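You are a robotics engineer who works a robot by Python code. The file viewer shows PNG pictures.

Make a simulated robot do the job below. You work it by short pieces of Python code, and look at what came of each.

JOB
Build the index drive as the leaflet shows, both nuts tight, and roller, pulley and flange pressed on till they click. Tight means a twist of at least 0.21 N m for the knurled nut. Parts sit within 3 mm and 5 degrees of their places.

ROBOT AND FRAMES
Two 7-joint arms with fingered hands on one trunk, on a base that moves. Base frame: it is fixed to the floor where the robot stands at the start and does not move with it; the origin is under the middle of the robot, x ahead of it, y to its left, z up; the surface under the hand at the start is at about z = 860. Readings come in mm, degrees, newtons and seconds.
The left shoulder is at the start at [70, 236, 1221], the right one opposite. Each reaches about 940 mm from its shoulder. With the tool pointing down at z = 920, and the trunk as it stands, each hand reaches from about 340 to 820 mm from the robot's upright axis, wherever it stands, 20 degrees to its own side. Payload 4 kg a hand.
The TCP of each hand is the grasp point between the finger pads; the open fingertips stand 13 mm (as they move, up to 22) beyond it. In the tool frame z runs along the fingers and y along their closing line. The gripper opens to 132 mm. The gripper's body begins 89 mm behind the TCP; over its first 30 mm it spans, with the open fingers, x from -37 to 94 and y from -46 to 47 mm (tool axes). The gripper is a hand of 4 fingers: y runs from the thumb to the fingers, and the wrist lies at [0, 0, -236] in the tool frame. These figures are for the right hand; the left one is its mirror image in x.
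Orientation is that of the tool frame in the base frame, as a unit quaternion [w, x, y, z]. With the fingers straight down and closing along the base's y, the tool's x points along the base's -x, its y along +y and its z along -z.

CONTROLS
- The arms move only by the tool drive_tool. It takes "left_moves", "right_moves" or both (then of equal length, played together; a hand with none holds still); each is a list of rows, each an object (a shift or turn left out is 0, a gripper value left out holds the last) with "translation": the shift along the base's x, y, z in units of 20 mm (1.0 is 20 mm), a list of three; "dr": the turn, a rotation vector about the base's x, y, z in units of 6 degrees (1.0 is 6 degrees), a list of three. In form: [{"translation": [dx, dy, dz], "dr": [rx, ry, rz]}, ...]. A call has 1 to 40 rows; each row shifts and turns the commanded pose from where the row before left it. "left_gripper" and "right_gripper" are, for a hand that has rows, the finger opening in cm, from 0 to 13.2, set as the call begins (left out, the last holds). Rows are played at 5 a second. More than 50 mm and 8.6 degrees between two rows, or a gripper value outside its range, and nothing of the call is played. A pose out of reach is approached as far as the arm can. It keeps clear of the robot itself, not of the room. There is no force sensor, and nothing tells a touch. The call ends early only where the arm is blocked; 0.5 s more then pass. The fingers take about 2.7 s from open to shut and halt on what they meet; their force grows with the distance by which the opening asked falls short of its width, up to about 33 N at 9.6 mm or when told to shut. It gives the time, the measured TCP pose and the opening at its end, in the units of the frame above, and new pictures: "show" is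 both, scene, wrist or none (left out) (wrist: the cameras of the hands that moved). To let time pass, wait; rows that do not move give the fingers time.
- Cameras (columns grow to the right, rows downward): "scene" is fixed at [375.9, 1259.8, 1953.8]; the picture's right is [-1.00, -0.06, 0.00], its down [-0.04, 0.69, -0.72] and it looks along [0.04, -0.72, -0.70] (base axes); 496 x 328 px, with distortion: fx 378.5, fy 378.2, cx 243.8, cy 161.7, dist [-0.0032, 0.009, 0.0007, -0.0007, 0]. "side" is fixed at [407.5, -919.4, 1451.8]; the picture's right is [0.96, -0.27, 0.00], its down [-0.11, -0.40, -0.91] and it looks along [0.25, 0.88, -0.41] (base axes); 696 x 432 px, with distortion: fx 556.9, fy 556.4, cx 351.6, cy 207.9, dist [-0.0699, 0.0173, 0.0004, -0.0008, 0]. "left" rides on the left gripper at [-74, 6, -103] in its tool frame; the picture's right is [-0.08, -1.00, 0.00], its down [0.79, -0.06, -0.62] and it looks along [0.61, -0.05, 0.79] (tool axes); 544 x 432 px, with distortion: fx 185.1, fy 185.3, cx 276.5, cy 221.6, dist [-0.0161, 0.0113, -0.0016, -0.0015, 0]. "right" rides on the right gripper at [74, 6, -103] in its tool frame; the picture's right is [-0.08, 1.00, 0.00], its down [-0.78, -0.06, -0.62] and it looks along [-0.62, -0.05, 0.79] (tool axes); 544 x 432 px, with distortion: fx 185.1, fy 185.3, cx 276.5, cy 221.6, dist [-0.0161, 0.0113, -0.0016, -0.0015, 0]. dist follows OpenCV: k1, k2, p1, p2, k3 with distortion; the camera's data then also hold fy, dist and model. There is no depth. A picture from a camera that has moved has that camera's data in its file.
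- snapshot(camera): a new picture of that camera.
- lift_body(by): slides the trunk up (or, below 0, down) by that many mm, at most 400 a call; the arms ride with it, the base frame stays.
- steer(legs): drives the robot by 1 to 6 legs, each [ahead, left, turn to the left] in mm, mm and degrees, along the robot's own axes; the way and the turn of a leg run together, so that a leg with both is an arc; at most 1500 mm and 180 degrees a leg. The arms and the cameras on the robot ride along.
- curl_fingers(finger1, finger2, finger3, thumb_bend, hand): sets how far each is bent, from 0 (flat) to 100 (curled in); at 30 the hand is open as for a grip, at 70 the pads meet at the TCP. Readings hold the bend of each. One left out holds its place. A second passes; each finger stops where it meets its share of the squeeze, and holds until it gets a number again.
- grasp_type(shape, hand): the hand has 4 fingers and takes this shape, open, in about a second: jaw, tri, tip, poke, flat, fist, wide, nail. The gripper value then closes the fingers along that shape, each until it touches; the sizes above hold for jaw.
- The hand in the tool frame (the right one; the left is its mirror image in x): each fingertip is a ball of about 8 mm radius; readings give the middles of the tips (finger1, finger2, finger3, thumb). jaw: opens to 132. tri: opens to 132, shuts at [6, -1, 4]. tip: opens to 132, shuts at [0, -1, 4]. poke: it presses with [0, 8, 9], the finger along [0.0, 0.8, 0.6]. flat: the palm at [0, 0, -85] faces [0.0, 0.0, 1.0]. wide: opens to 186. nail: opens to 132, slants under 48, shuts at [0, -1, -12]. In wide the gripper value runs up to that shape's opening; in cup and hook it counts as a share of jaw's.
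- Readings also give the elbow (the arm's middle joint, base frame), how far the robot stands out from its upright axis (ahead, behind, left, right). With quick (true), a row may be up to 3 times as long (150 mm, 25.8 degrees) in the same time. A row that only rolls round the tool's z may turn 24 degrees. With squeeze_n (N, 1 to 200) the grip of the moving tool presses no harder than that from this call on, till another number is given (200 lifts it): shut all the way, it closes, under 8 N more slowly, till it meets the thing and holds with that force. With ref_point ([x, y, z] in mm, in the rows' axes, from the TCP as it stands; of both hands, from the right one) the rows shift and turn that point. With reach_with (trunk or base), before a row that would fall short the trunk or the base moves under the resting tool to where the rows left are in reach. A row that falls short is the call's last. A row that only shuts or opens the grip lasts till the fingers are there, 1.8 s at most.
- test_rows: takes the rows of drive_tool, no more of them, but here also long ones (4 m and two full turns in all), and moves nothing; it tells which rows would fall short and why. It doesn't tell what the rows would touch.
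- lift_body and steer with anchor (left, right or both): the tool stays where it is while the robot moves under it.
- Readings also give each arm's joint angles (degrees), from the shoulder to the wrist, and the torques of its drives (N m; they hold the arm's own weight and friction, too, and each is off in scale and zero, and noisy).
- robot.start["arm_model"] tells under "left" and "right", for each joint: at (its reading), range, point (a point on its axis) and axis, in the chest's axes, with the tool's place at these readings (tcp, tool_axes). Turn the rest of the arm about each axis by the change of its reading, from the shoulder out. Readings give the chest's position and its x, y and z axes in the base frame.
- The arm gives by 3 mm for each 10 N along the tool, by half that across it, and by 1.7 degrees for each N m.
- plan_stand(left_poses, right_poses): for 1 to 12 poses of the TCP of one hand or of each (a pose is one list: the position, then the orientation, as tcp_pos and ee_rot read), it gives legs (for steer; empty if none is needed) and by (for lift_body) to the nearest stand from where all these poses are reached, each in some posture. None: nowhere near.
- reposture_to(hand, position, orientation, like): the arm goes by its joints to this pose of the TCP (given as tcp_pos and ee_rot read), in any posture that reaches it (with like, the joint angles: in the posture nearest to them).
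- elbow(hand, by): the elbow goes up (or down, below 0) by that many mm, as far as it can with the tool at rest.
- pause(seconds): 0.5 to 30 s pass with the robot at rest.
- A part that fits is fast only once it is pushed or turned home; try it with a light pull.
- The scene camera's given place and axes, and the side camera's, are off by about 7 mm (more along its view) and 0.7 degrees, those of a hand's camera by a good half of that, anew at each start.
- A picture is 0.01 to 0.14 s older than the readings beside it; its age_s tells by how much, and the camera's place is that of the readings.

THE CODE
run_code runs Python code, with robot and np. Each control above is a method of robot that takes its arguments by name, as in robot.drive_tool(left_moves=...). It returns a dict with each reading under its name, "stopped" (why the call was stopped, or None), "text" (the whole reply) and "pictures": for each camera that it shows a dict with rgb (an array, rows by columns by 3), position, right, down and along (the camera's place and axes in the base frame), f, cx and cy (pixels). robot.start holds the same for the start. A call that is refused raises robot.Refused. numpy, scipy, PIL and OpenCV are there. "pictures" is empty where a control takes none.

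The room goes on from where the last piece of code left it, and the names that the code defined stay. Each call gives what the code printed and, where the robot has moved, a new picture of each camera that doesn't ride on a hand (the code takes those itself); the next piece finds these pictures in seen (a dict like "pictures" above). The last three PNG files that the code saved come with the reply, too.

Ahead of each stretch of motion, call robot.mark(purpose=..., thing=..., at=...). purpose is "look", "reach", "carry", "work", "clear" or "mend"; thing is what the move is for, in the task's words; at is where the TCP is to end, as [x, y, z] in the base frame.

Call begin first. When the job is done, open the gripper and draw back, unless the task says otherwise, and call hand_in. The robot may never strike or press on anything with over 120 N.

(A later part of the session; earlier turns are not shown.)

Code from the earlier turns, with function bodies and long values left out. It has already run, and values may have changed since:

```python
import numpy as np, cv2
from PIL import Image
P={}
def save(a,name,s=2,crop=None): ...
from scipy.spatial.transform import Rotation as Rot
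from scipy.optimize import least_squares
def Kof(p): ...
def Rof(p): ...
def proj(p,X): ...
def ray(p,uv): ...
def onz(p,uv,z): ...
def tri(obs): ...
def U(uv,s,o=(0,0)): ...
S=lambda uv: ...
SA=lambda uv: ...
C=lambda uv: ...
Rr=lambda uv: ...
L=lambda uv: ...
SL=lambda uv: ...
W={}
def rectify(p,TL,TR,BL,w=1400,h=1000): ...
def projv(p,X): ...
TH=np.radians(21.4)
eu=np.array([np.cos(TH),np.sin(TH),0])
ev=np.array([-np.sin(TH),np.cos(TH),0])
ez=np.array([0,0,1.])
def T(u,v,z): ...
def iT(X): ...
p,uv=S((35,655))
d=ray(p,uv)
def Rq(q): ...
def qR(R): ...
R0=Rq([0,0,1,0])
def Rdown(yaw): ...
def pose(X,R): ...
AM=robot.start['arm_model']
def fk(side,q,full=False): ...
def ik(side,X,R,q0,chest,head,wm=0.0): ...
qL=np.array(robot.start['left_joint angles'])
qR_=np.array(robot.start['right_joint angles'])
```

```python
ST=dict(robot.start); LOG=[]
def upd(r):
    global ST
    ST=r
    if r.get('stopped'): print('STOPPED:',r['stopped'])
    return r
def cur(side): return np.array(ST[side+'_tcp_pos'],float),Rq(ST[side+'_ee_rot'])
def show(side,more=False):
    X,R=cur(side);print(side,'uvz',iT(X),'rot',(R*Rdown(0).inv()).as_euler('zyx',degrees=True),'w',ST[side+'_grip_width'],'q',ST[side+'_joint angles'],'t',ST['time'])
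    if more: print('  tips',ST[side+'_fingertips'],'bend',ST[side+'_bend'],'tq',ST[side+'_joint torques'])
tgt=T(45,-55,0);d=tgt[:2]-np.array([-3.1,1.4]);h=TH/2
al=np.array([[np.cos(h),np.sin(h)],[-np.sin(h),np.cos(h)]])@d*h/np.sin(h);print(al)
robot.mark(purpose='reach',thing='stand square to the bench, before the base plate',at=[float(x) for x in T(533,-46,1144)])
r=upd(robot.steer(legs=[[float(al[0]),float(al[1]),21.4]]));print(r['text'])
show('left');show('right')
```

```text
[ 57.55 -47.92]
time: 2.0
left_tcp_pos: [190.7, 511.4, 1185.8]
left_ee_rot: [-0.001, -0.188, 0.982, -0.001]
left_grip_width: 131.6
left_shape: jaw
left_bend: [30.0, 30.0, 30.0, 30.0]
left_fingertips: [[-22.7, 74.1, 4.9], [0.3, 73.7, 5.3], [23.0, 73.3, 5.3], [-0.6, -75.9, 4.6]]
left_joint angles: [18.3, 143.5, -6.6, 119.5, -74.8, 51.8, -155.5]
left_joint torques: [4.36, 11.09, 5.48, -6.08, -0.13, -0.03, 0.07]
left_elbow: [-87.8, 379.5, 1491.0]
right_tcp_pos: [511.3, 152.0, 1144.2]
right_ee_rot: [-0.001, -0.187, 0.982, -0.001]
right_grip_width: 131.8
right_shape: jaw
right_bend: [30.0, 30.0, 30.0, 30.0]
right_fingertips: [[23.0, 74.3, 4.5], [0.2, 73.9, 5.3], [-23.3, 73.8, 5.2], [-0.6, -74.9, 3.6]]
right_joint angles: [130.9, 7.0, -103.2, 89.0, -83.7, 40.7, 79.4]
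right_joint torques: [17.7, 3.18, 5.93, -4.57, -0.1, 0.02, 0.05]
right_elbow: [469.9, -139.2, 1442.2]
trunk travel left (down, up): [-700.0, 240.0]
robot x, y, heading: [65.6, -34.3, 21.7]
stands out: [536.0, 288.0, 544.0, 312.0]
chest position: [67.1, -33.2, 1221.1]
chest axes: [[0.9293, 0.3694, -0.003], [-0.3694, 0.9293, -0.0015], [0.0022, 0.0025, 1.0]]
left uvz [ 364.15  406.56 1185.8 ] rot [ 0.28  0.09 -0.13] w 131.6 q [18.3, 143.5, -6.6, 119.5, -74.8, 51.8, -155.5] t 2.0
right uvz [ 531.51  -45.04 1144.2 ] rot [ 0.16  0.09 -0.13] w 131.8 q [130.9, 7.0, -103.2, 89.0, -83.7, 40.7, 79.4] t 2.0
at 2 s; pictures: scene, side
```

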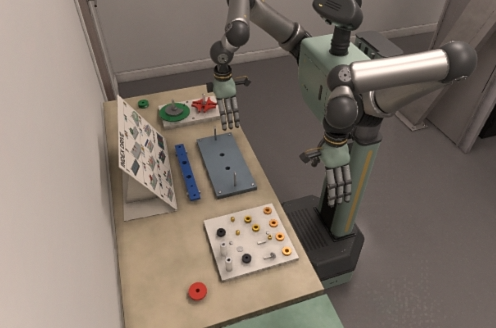

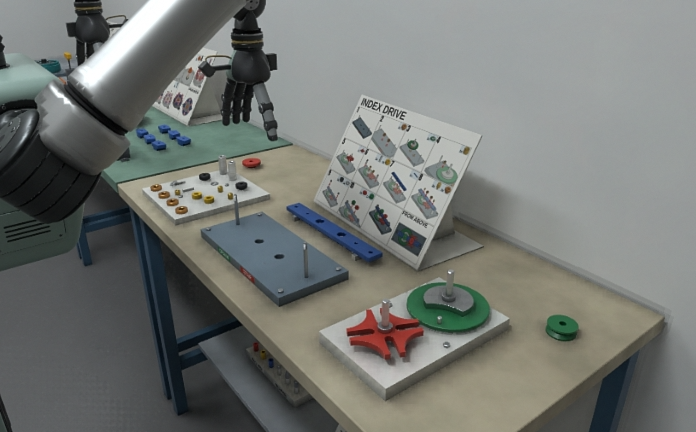

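```python
from scipy.spatial.transform import Slerp
CMD={s:cur(s) for s in ['left','right']}
PICS=[]
def snap(c,tag=''):
    r=robot.snapshot(camera=c);p=dict(r['pictures'][c]);p['cam']=c;p['tag']=tag
    if c in('left','right'): p['tcp'],p['R']=cur(c);p['tips']=np.array(ST[c+'_fingertips']);p['q']=np.array(ST[c+'_joint angles'])
    p['id']=len(PICS);PICS.append(p);return p
def plan(side,wps,v=40.,w=7.5,ease=True,blend=25.):
    """wps: list of (X,R or None). returns list of poses, one per row; corners rounded"""
    X0,R0_=CMD[side];Xs=[X0];Rs=[R0_]
    for X,R in wps: Xs.append(np.array(X,float));Rs.append(R if R is not None else Rs[-1])
    seg=[max(np.linalg.norm(Xs[i+1]-Xs[i])/v,np.degrees((Rs[i+1]*Rs[i].inv()).magnitude())/w,1e-3) for i in range(len(wps))]
    ts=np.r_[0,np.cumsum(seg)];tot=ts[-1];Xs=np.array(Xs)
    sl=Slerp(ts,Rot.concatenate(Rs))
    if ease and tot>1.5:
        n=int(np.ceil(tot+1.2));wt=np.ones(n);wt[0]=.5;wt[-1]=.3
        if n>4: wt[-2]=.75
        while wt.sum()<tot: n+=1;wt=np.r_[wt[0],1,wt[1:]]
        t=np.cumsum(wt)/wt.sum()*tot
    else:
        n=max(1,int(np.ceil(tot-1e-6)));t=np.arange(1,n+1)/n*tot
    t=np.minimum(t,tot)
    return [(np.array([np.interp(x,ts,Xs[:,k]) for k in range(3)]),sl(x)) for x in t]
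def rows_of(side,poses):
    X,R=CMD[side];out=[]
    for X2,R2 in poses:
        out.append({'translation':[float(a) for a in (X2-X)/20],'dr':[float(a) for a in np.degrees((R2*R.inv()).as_rotvec())/6]});X,R=X2,R2
    return out
def test(side,wps,**k):
    print(robot.test_rows(**{side+'_moves':rows_of(side,plan(side,wps,**k))})['text'])
def play(pl,grip={},**kw):
    n=max(len(p) for p in pl.values());a={}
    for s in pl: pl[s]=pl[s]+[pl[s][-1]]*(n-len(pl[s]))
    for i in range(0,n,40):
        a={s+'_moves':rows_of(s,p[i:i+40]) for s,p in pl.items()}
        if i==0:
            for s,g in grip.items():
                if g is not None: a[s+'_gripper']=g/10
        r=upd(robot.drive_tool(**a,**kw))
        for s,p in pl.items(): CMD[s]=p[i:i+40][-1]
        if r.get('stopped'):
            print(r['text'])
            for s in pl: CMD[s]=cur(s)
            raise RuntimeError('stopped')
    return r
def go(side,wps,grip=None,v=40.,w=7.5,ease=True,hold=0,**kw):
    p=plan(side,wps,v,w,ease);p=p+[p[-1]]*hold
    return play({side:p},{side:grip},**kw)
def err(side):
    X,R=cur(side);return iT(X-CMD[side][0]),iT(np.degrees((R*CMD[side][1].inv()).as_rotvec()))
def mark(purpose,thing,at): robot.mark(purpose=purpose,thing=thing,at=[float(x) for x in at])
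def Rb(yaw=0,pitch=0,roll=0): # pitch>0: fingers swing away from the robot (toward +u)
    return Rot.from_rotvec(eu*np.radians(roll))*Rot.from_rotvec(-ev*np.radians(pitch))*Rdown(yaw)
for c in P: P[c]=dict(P[c]);P[c]['cam']=c;P[c]['tag']='start';P[c]['id']=len(PICS);PICS.append(P[c])
for c in ['left','right']:
    P[c]['tcp']=np.array(robot.start[c+'_tcp_pos']);P[c]['R']=Rq(robot.start[c+'_ee_rot'])
pr=snap('right','after steer');pl_=snap('left','after steer')
save(pr,'r.png');save(pl_,'l.png')
Rl=Rot.from_rotvec(ez*np.radians(-4))*Rb(0,52)
Xl=T(735,-92,1050)
cam=Xl+Rl.apply([74,6,-103]);print(iT(cam),iT(Rl.apply([0,0,1])))
n=np.cross(W['leafBR']-W['leafBL'],W['leafTL']-W['leafBL']);n/=np.linalg.norm(n);print(iT(n),(Xl-W['leafBL'])@n,(cam-W['leafBL'])@n)
test('right',[(Xl,Rl)])
```

```text
[ 609.    -77.17 1055.1 ] [ 0.79 -0.05 -0.62]
[-0.86  0.09  0.51] 105.93388257124911 217.97508121925736
every row is in reach
right fingertips at the last pose, as now bent (base frame): [[685.0, 249.0, 1028.0], [699.0, 253.0, 1047.0], [712.0, 257.0, 1065.0], [743.0, 111.0, 1047.0]]
at 2 s; pictures: scene, side, r.png, l.png
```

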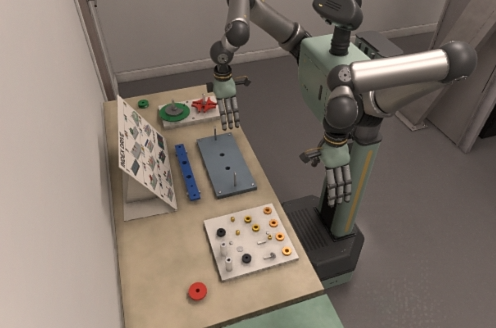

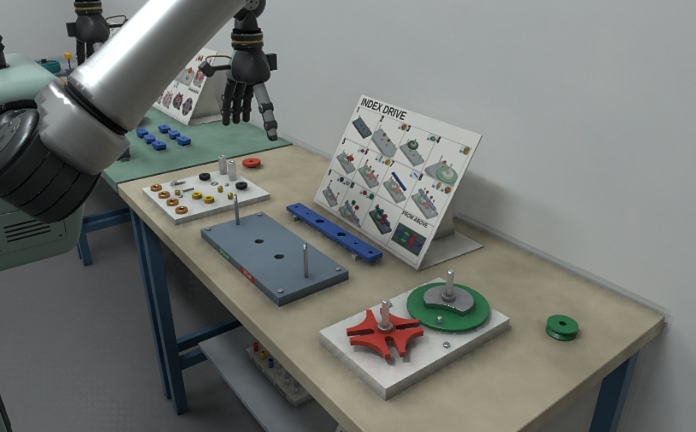

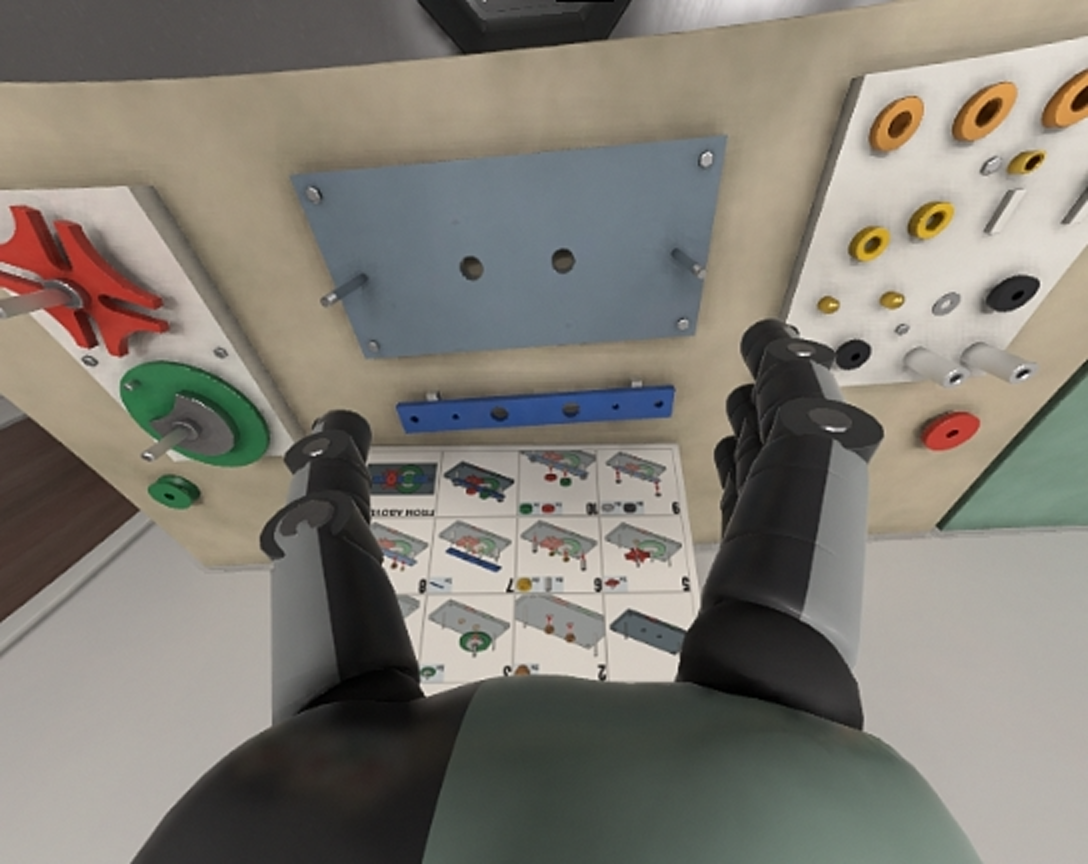

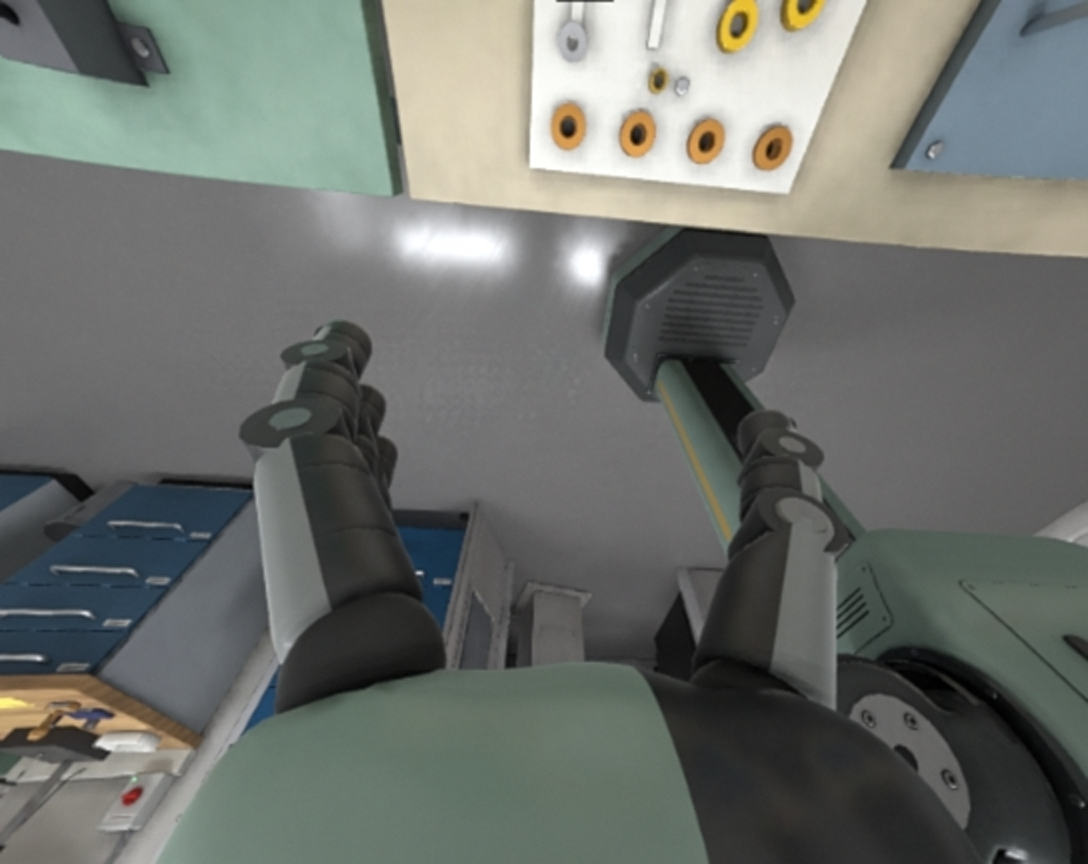

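```python
mark('look','leaflet',Xl)
go('right',[(Xl,Rl)])
show('right');print(err('right'))
p1=snap('right','leaflet')
save(p1['rgb'][::-1,::-1],'r.png',3,(0,90,544,432))
```

```text
right uvz [ 735.83  -91.82 1049.3 ] rot [  5.87 -48.89  21.21] w 131.8 q [123.6, 6.8, -125.1, 101.0, -59.8, -24.8, 96.5] t 5.0
(array([ 0.83,  0.18, -0.7 ]), array([-0.02, -0.19,  0.14]))
at 5 s; pictures: scene, side, r.png
```

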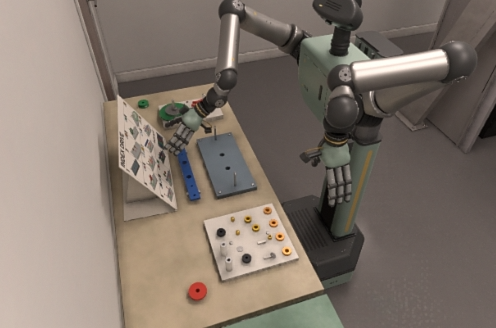

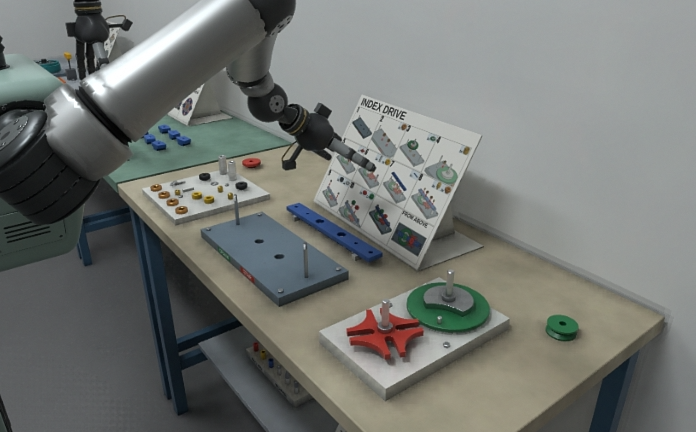

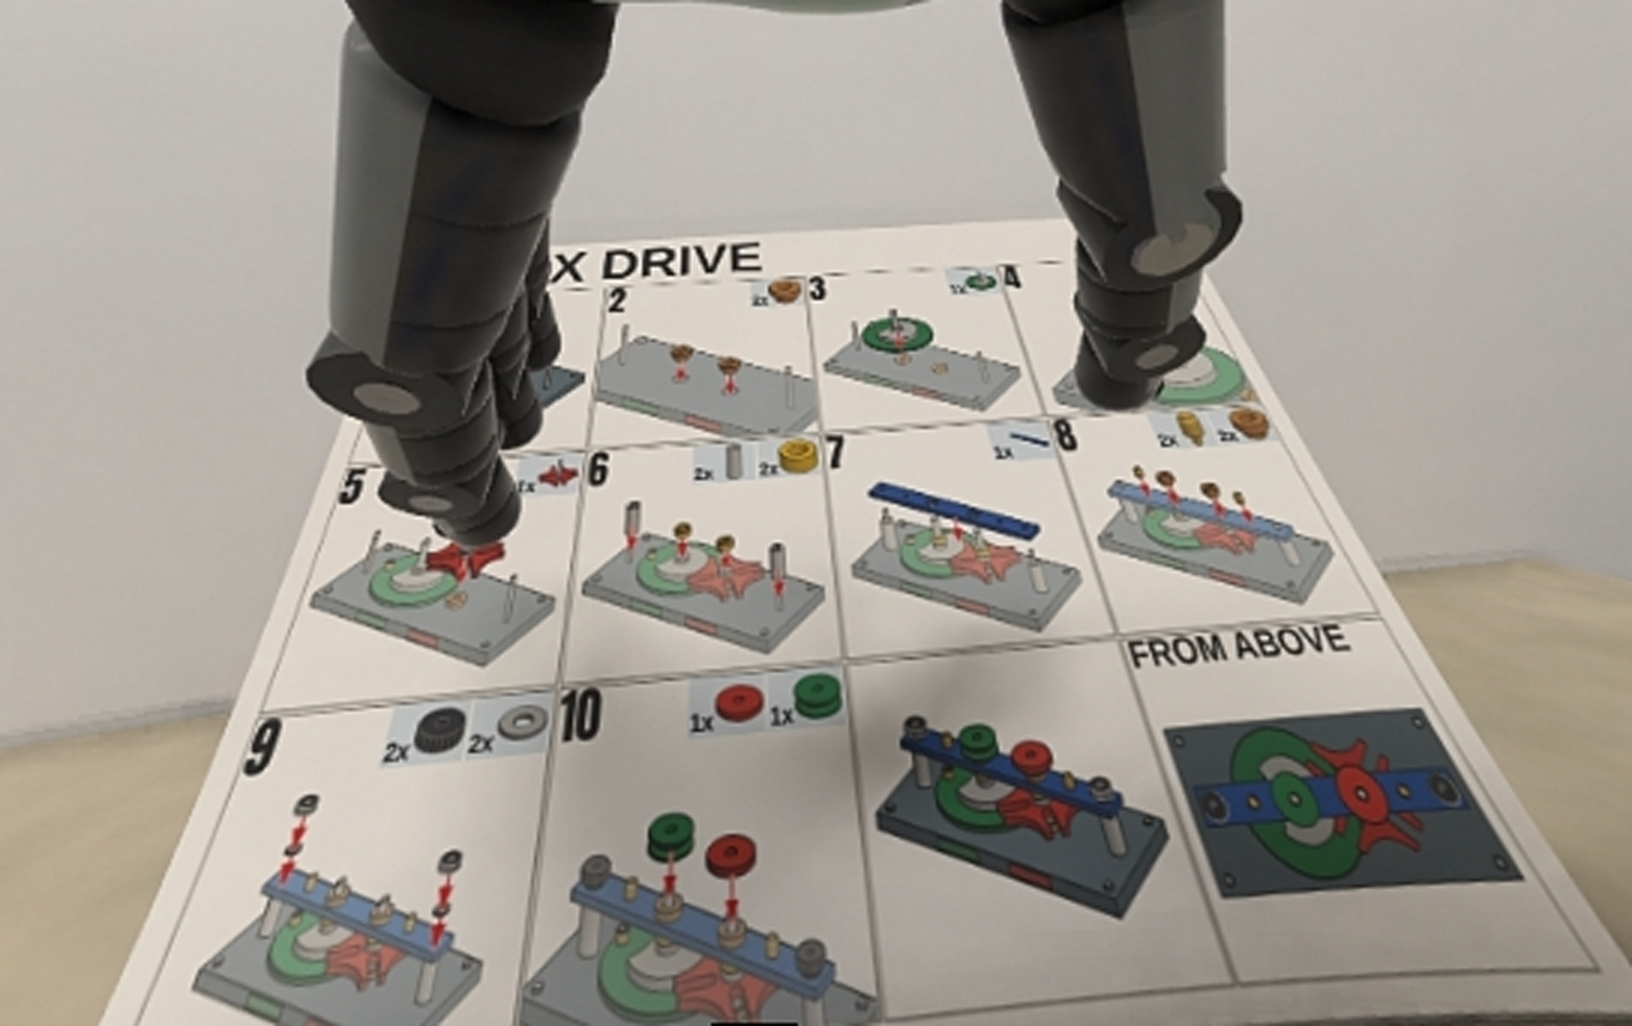

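```python
im=p1['rgb'][::-1,::-1]
def cr(box,name,s):
    x0,y0,x1,y1=[int(b/3) for b in box];a=im[y0+90:y1+90,x0:x1]
    Image.fromarray(np.ascontiguousarray(a)).resize((a.shape[1]*s,a.shape[0]*s),Image.LANCZOS).save(name)
cr((570,260,1380,670),'a.png',6);cr((180,660,900,1026),'b.png',7);cr((850,620,1560,950),'c.png',7)
```

```text
at 5 s; pictures: a.png, b.png, c.png
```

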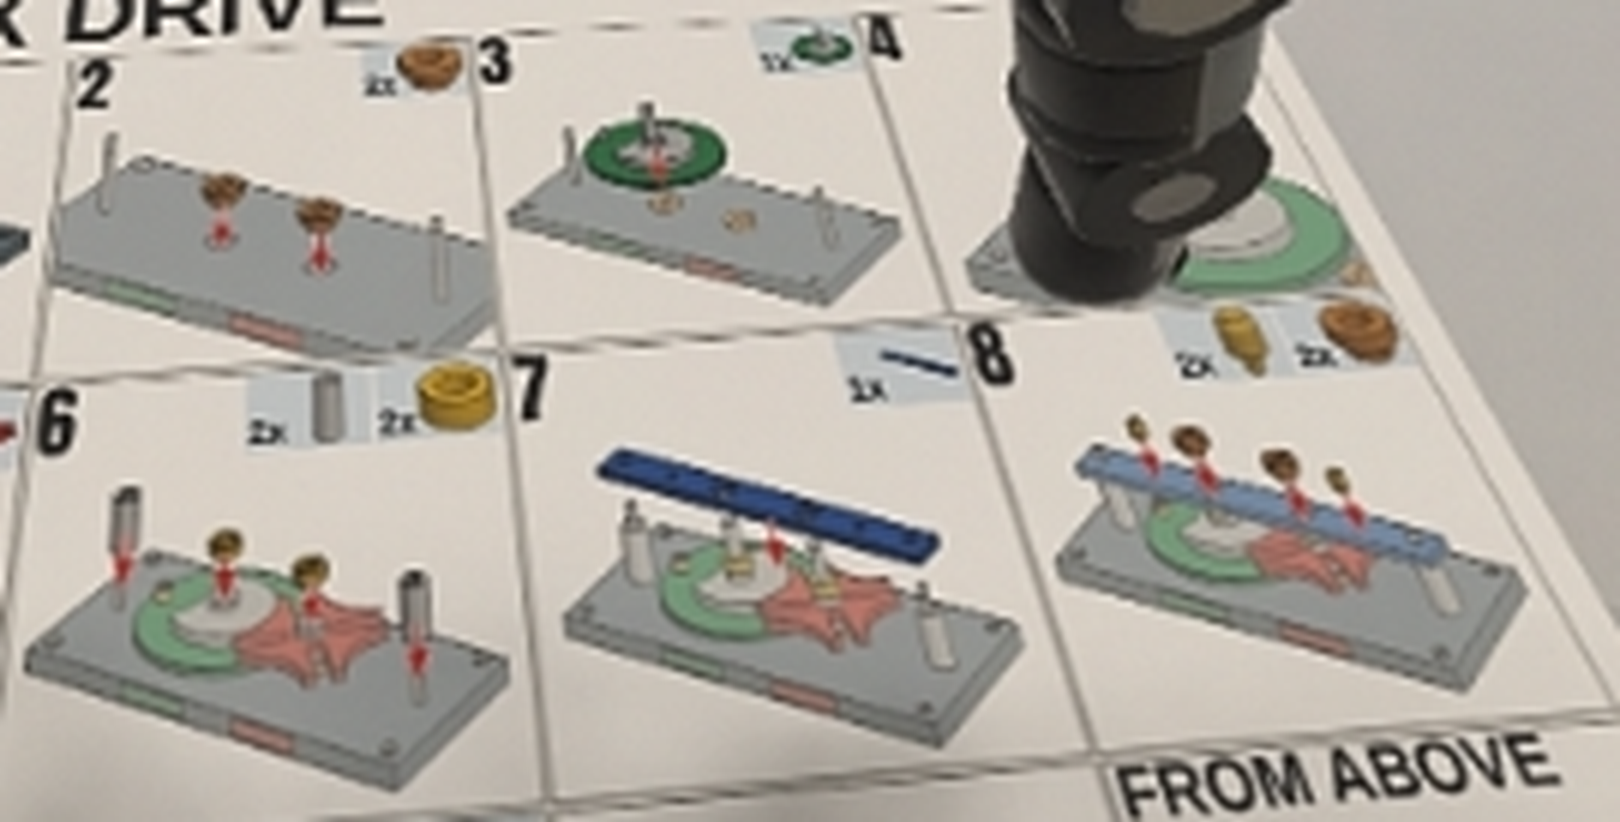

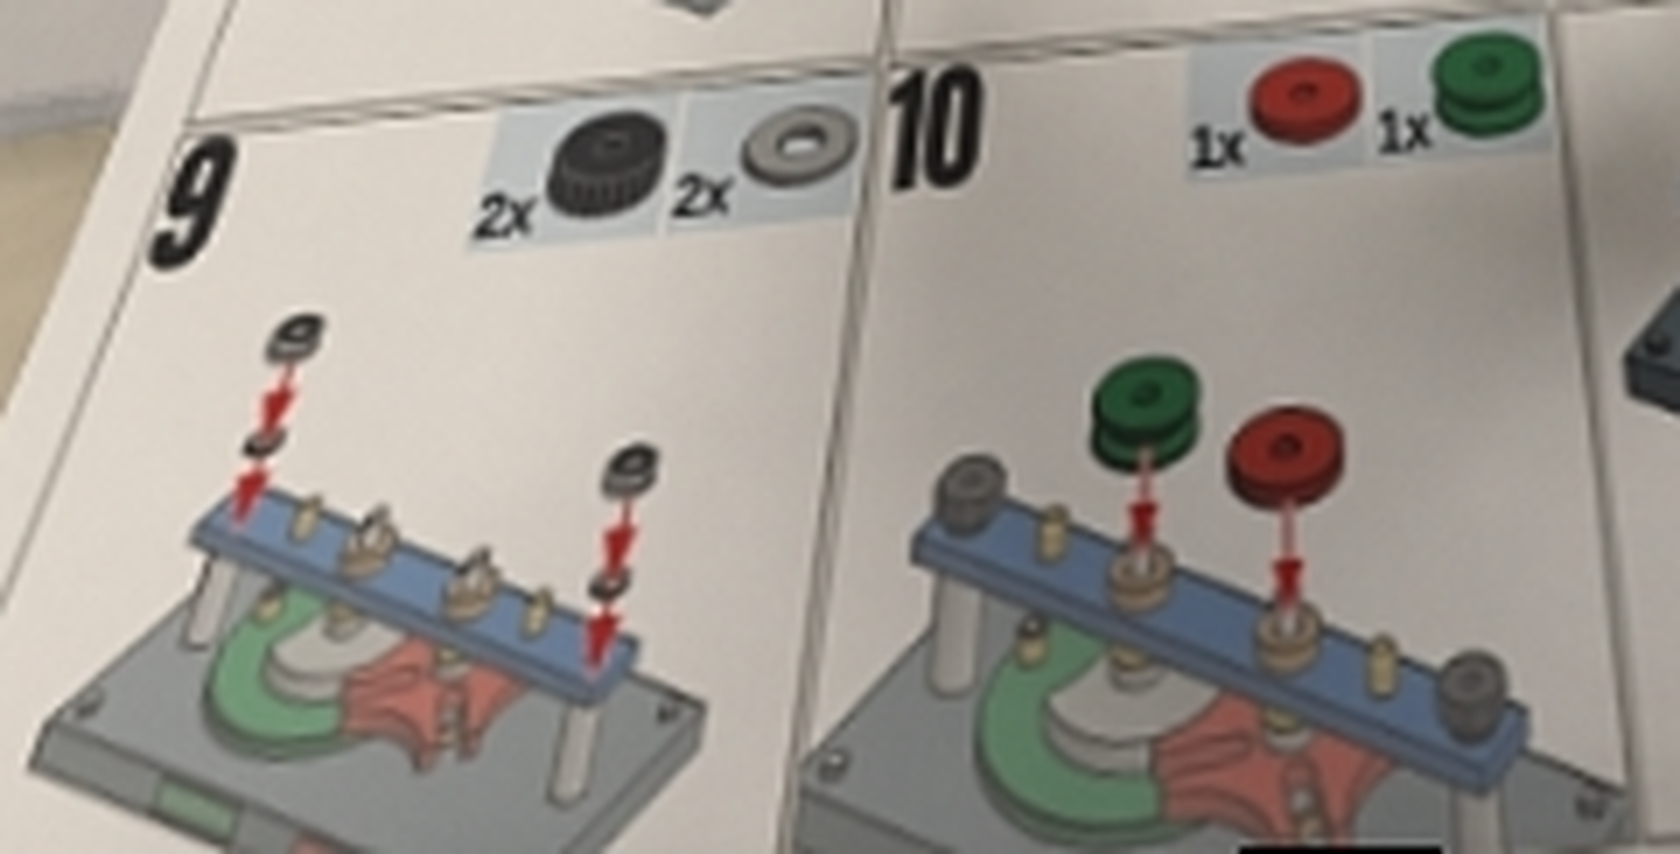

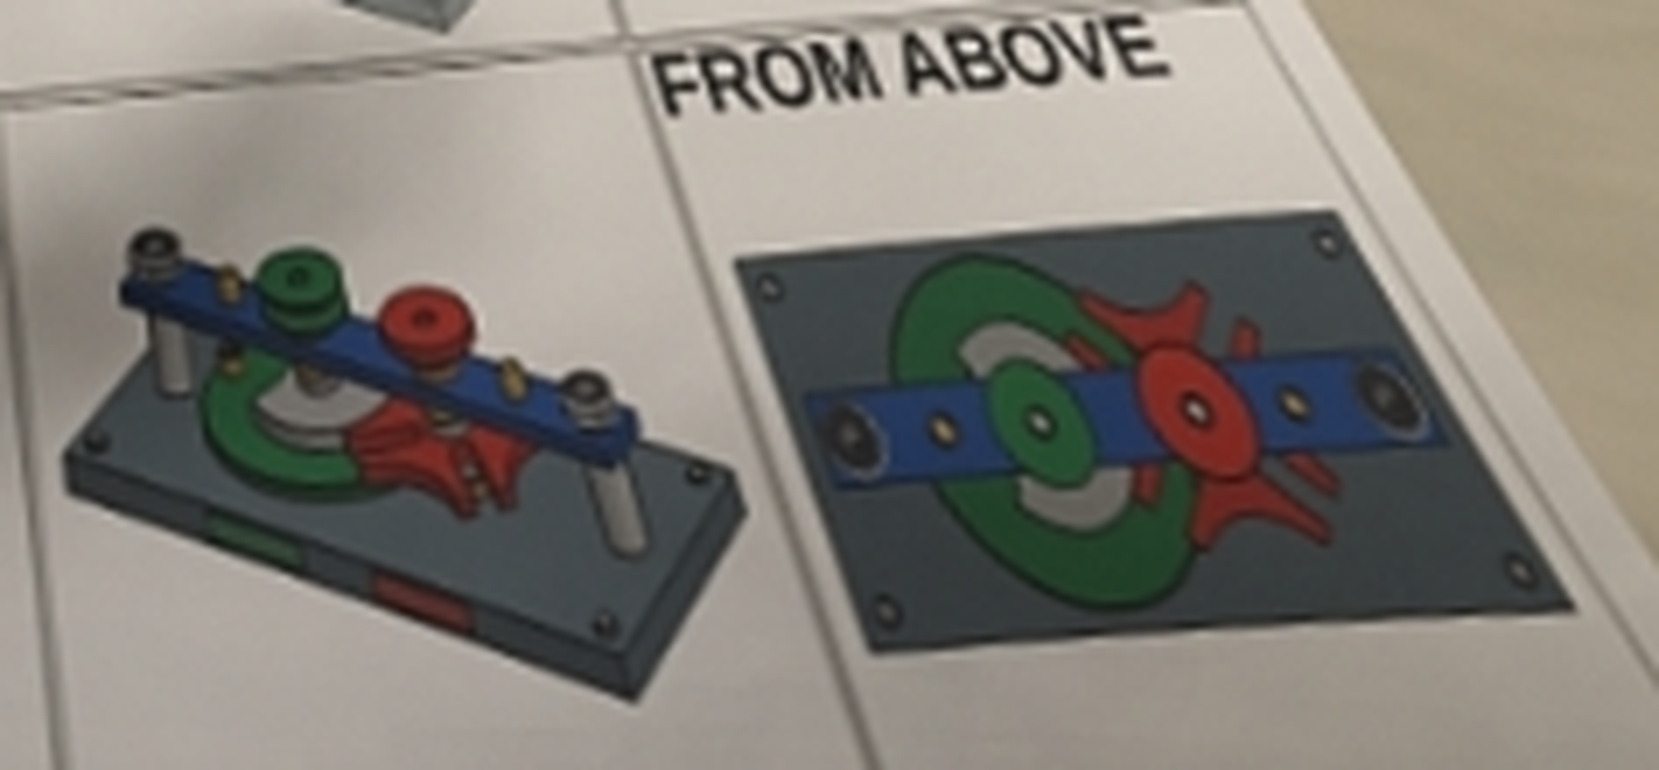

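```python
def chestnow(): return np.array(ST['chest position']),ST['robot x, y, heading'][2]
Xs=T(640,-430,1050)
mark('reach','driver wheel',Xs)
go('right',[(T(680,-200,1075),Rb(0,30)),(Xs,Rb(0))])
show('right');print(err('right'))
p2=snap('right','over wheels');save(p2,'r.png')
Xt=T(510,300,1020)
q,e=ik('left',Xt,Rb(180),np.array([115,50,-120,110,-65,10,60.]),*chestnow(),wm=0.5);print(q,e)
```

```text
right uvz [ 637.42 -433.36 1049.5 ] rot [0.28 0.27 0.18] w 131.8 q [131.0, 38.9, -137.8, 80.5, -76.3, 33.5, 32.5] t 7.7
(array([-2.58, -3.36, -0.5 ]), array([0.27, 0.18, 0.28]))
[ 139.63   55.94 -135.81  113.72  -77.91   22.55   49.12] 0.0012945342281610451
at 8 s; pictures: scene, side, r.png
```

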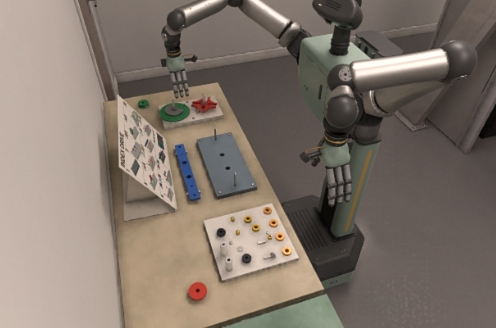

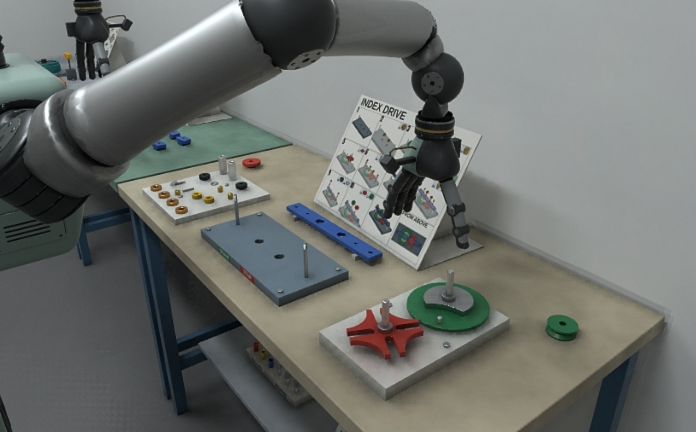

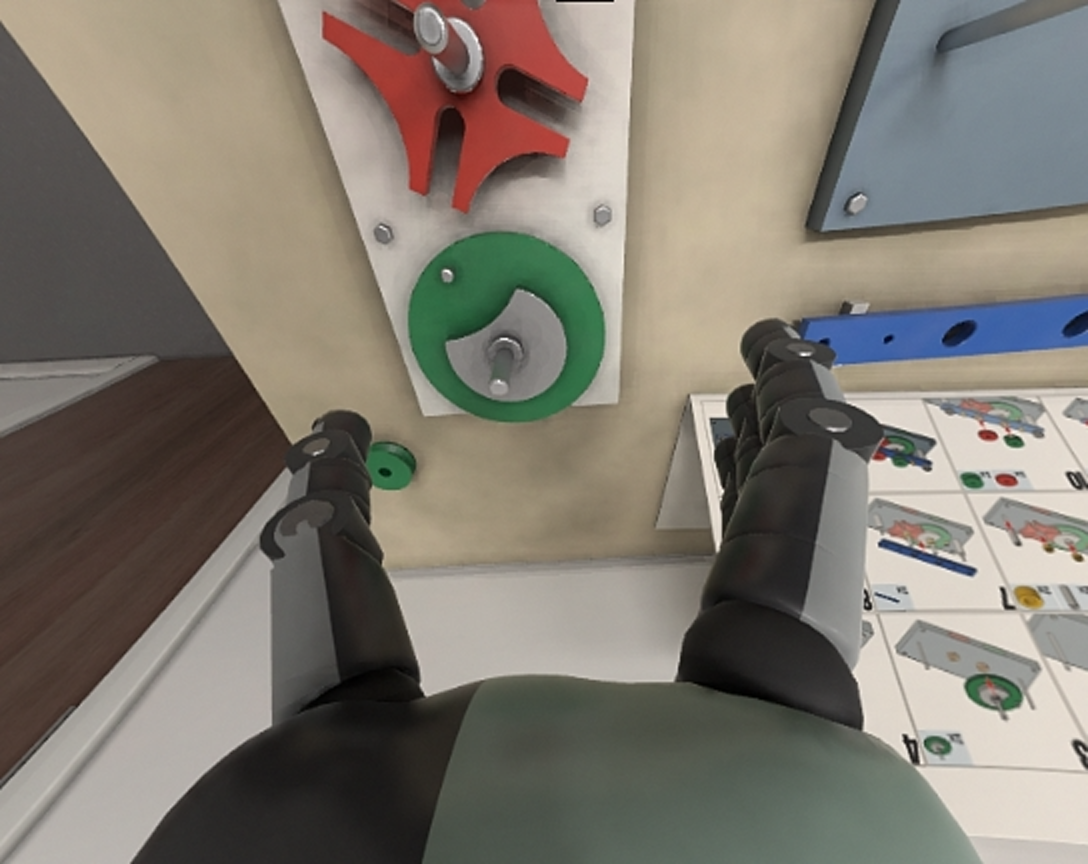

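```python
r=robot.snapshot(camera='right');print(r.keys())
mark('reach','first bushing',Xt)
r=upd(robot.reposture_to(hand='left',position=[float(a) for a in Xt],orientation=qR(Rb(180)),like=[float(a) for a in q]))
CMD['left']=(Xt,Rb(180));show('left',True);print(err('left'));show('right');print(err('right'))
print(r['text'])
p3=snap('left','over tray');save(p3,'l.png')
```

```text
dict_keys(['stopped', 'text', 'taken', 'pictures'])
left uvz [ 510.62  299.86 1018.8 ] rot [179.69   0.    -0.  ] w 131.6 q [142.9, 54.8, -139.4, 114.9, -75.8, 23.6, 49.8] t 13.5
  tips [[-22.7, 74.1, 4.9], [0.3, 73.7, 5.3], [23.0, 73.3, 5.3], [-0.6, -75.9, 4.6]] bend [30.0, 30.0, 30.0, 30.0] tq [13.53, -7.64, 8.16, -3.3, 0.0, -0.13, 0.16]
(array([ 0.62, -0.14, -1.2 ]), array([ 0.  ,  0.  , -0.31]))
right uvz [ 637.68 -433.25 1048.4 ] rot [0.28 0.13 0.09] w 131.8 q [131.0, 39.1, -137.4, 80.6, -76.6, 33.2, 32.4] t 13.5
(array([-2.32, -3.25, -1.6 ]), array([0.13, 0.09, 0.28]))
time: 13.5
left_tcp_pos: [366.0, 465.5, 1018.8]
left_ee_rot: [0.0, 0.983, 0.183, 0.0]
left_grip_width: 131.6
left_shape: jaw
left_bend: [30.0, 30.0, 30.0, 30.0]
left_fingertips: [[-22.7, 74.1, 4.9], [0.3, 73.7, 5.3], [23.0, 73.3, 5.3], [-0.6, -75.9, 4.6]]
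left_joint angles: [142.9, 54.8, -139.4, 114.9, -75.8, 23.6, 49.8]
left_joint torques: [13.53, -7.64, 8.16, -3.3, 0.0, -0.13, 0.16]
left_elbow: [80.1, 518.9, 1377.9]
right_tcp_pos: [751.8, -170.7, 1048.4]
right_ee_rot: [-0.001, -0.188, 0.982, 0.001]
right_grip_width: 131.8
right_shape: jaw
right_bend: [30.0, 30.0, 30.0, 30.0]
right_fingertips: [[23.0, 74.3, 4.5], [0.2, 73.9, 5.3], [-23.3, 73.8, 5.2], [-0.6, -74.9, 3.6]]
right_joint angles: [131.0, 39.1, -137.4, 80.6, -76.6, 33.2, 32.4]
right_joint torques: [19.59, -6.47, 5.9, -4.17, -0.07, 0.0, 0.03]
right_elbow: [504.9, -334.5, 1389.7]
trunk travel left (down, up): [-700.0, 240.0]
robot x, y, heading: [65.7, -34.3, 21.7]
stands out: [643.0, 288.0, 592.0, 521.0]
chest position: [67.9, -34.2, 1220.9]
chest axes: [[0.9293, 0.3694, -0.0034], [-0.3694, 0.9293, -0.0002], [0.0031, 0.0014, 1.0]]
at 13 s; pictures: scene, side, l.png
```

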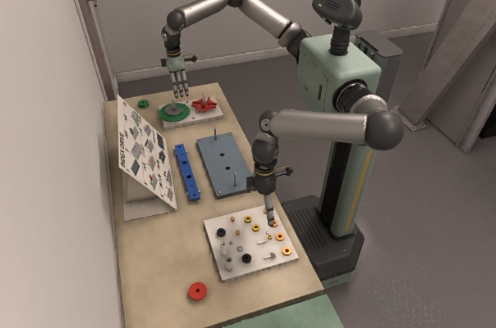

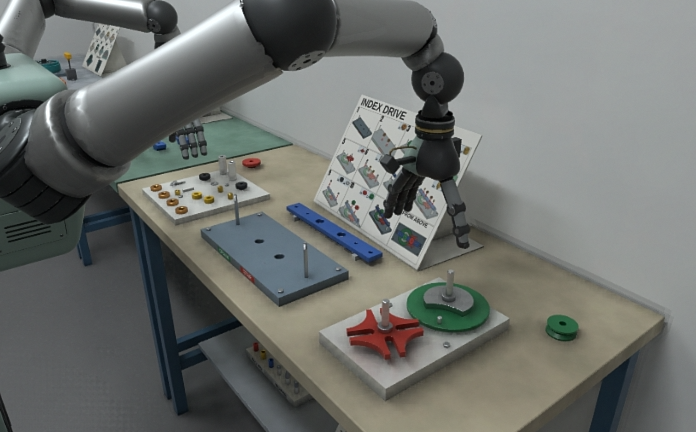

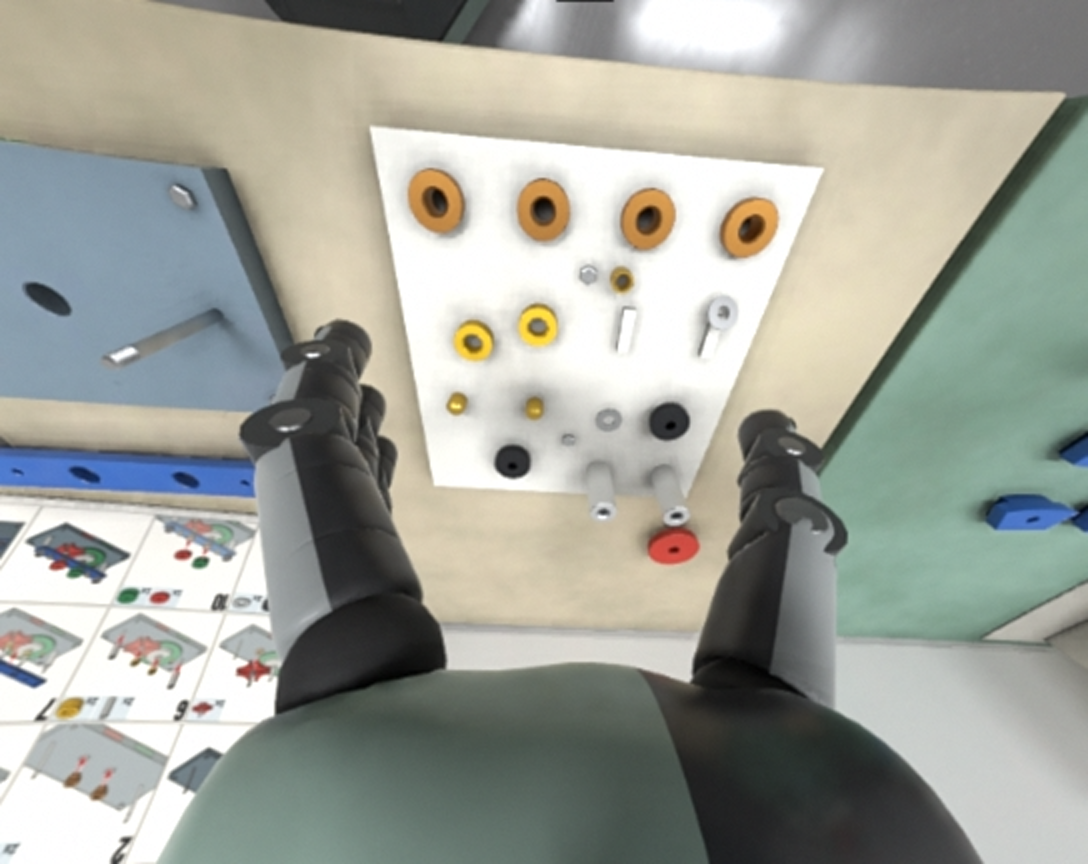

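```python
def zoom(p,box,name,s=6,grid=10,marks=None,gain=None):
    x0,y0,x1,y1=[int(b) for b in box];x0=max(x0,0);y0=max(y0,0);a=np.ascontiguousarray(p['rgb'][y0:y1,x0:x1])
    if gain: a=np.clip((a.astype(float)-gain[0])*255/(gain[1]-gain[0]),0,255).astype(np.uint8)
    a=cv2.resize(a,None,fx=s,fy=s,interpolation=cv2.INTER_CUBIC)
    if grid:
        for x in range((x0//grid+1)*grid,x1,grid):
            X=int((x-x0+.5)*s);cv2.line(a,(X,0),(X,6),(255,0,255),1);cv2.putText(a,str(x),(X-12,18),0,.38,(255,0,255),1)
        for y in range((y0//grid+1)*grid,y1,grid):
            Y=int((y-y0+.5)*s);cv2.line(a,(0,Y),(6,Y),(255,0,255),1);cv2.putText(a,str(y),(8,Y+4),0,.38,(255,0,255),1)
    for m in marks or []:
        pts,col=m
        for u,v in np.atleast_2d(pts):
            if abs(u)<5000 and abs(v)<5000: cv2.circle(a,(int(round((u-x0+.5)*s-.5)),int(round((v-y0+.5)*s-.5))),1,col,-1)
    if name: Image.fromarray(a).save(name)
    return a
zoom(p3,(180,55,420,290),'a.png',6)
zoom(pr,(385,15,544,235),'b.png',6)
zoom(p2,(150,0,330,220),'c.png',6)
print([(p['id'],p['cam'],p['tag']) for p in PICS])
```

```text
[(0, 'scene', 'start'), (1, 'side', 'start'), (2, 'left', 'start'), (3, 'right', 'start'), (4, 'right', 'after steer'), (5, 'left', 'after steer'), (6, 'right', 'leaflet'), (7, 'right', 'over wheels'), (8, 'left', 'over tray')]
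at 13 s; pictures: a.png, b.png, c.png
```

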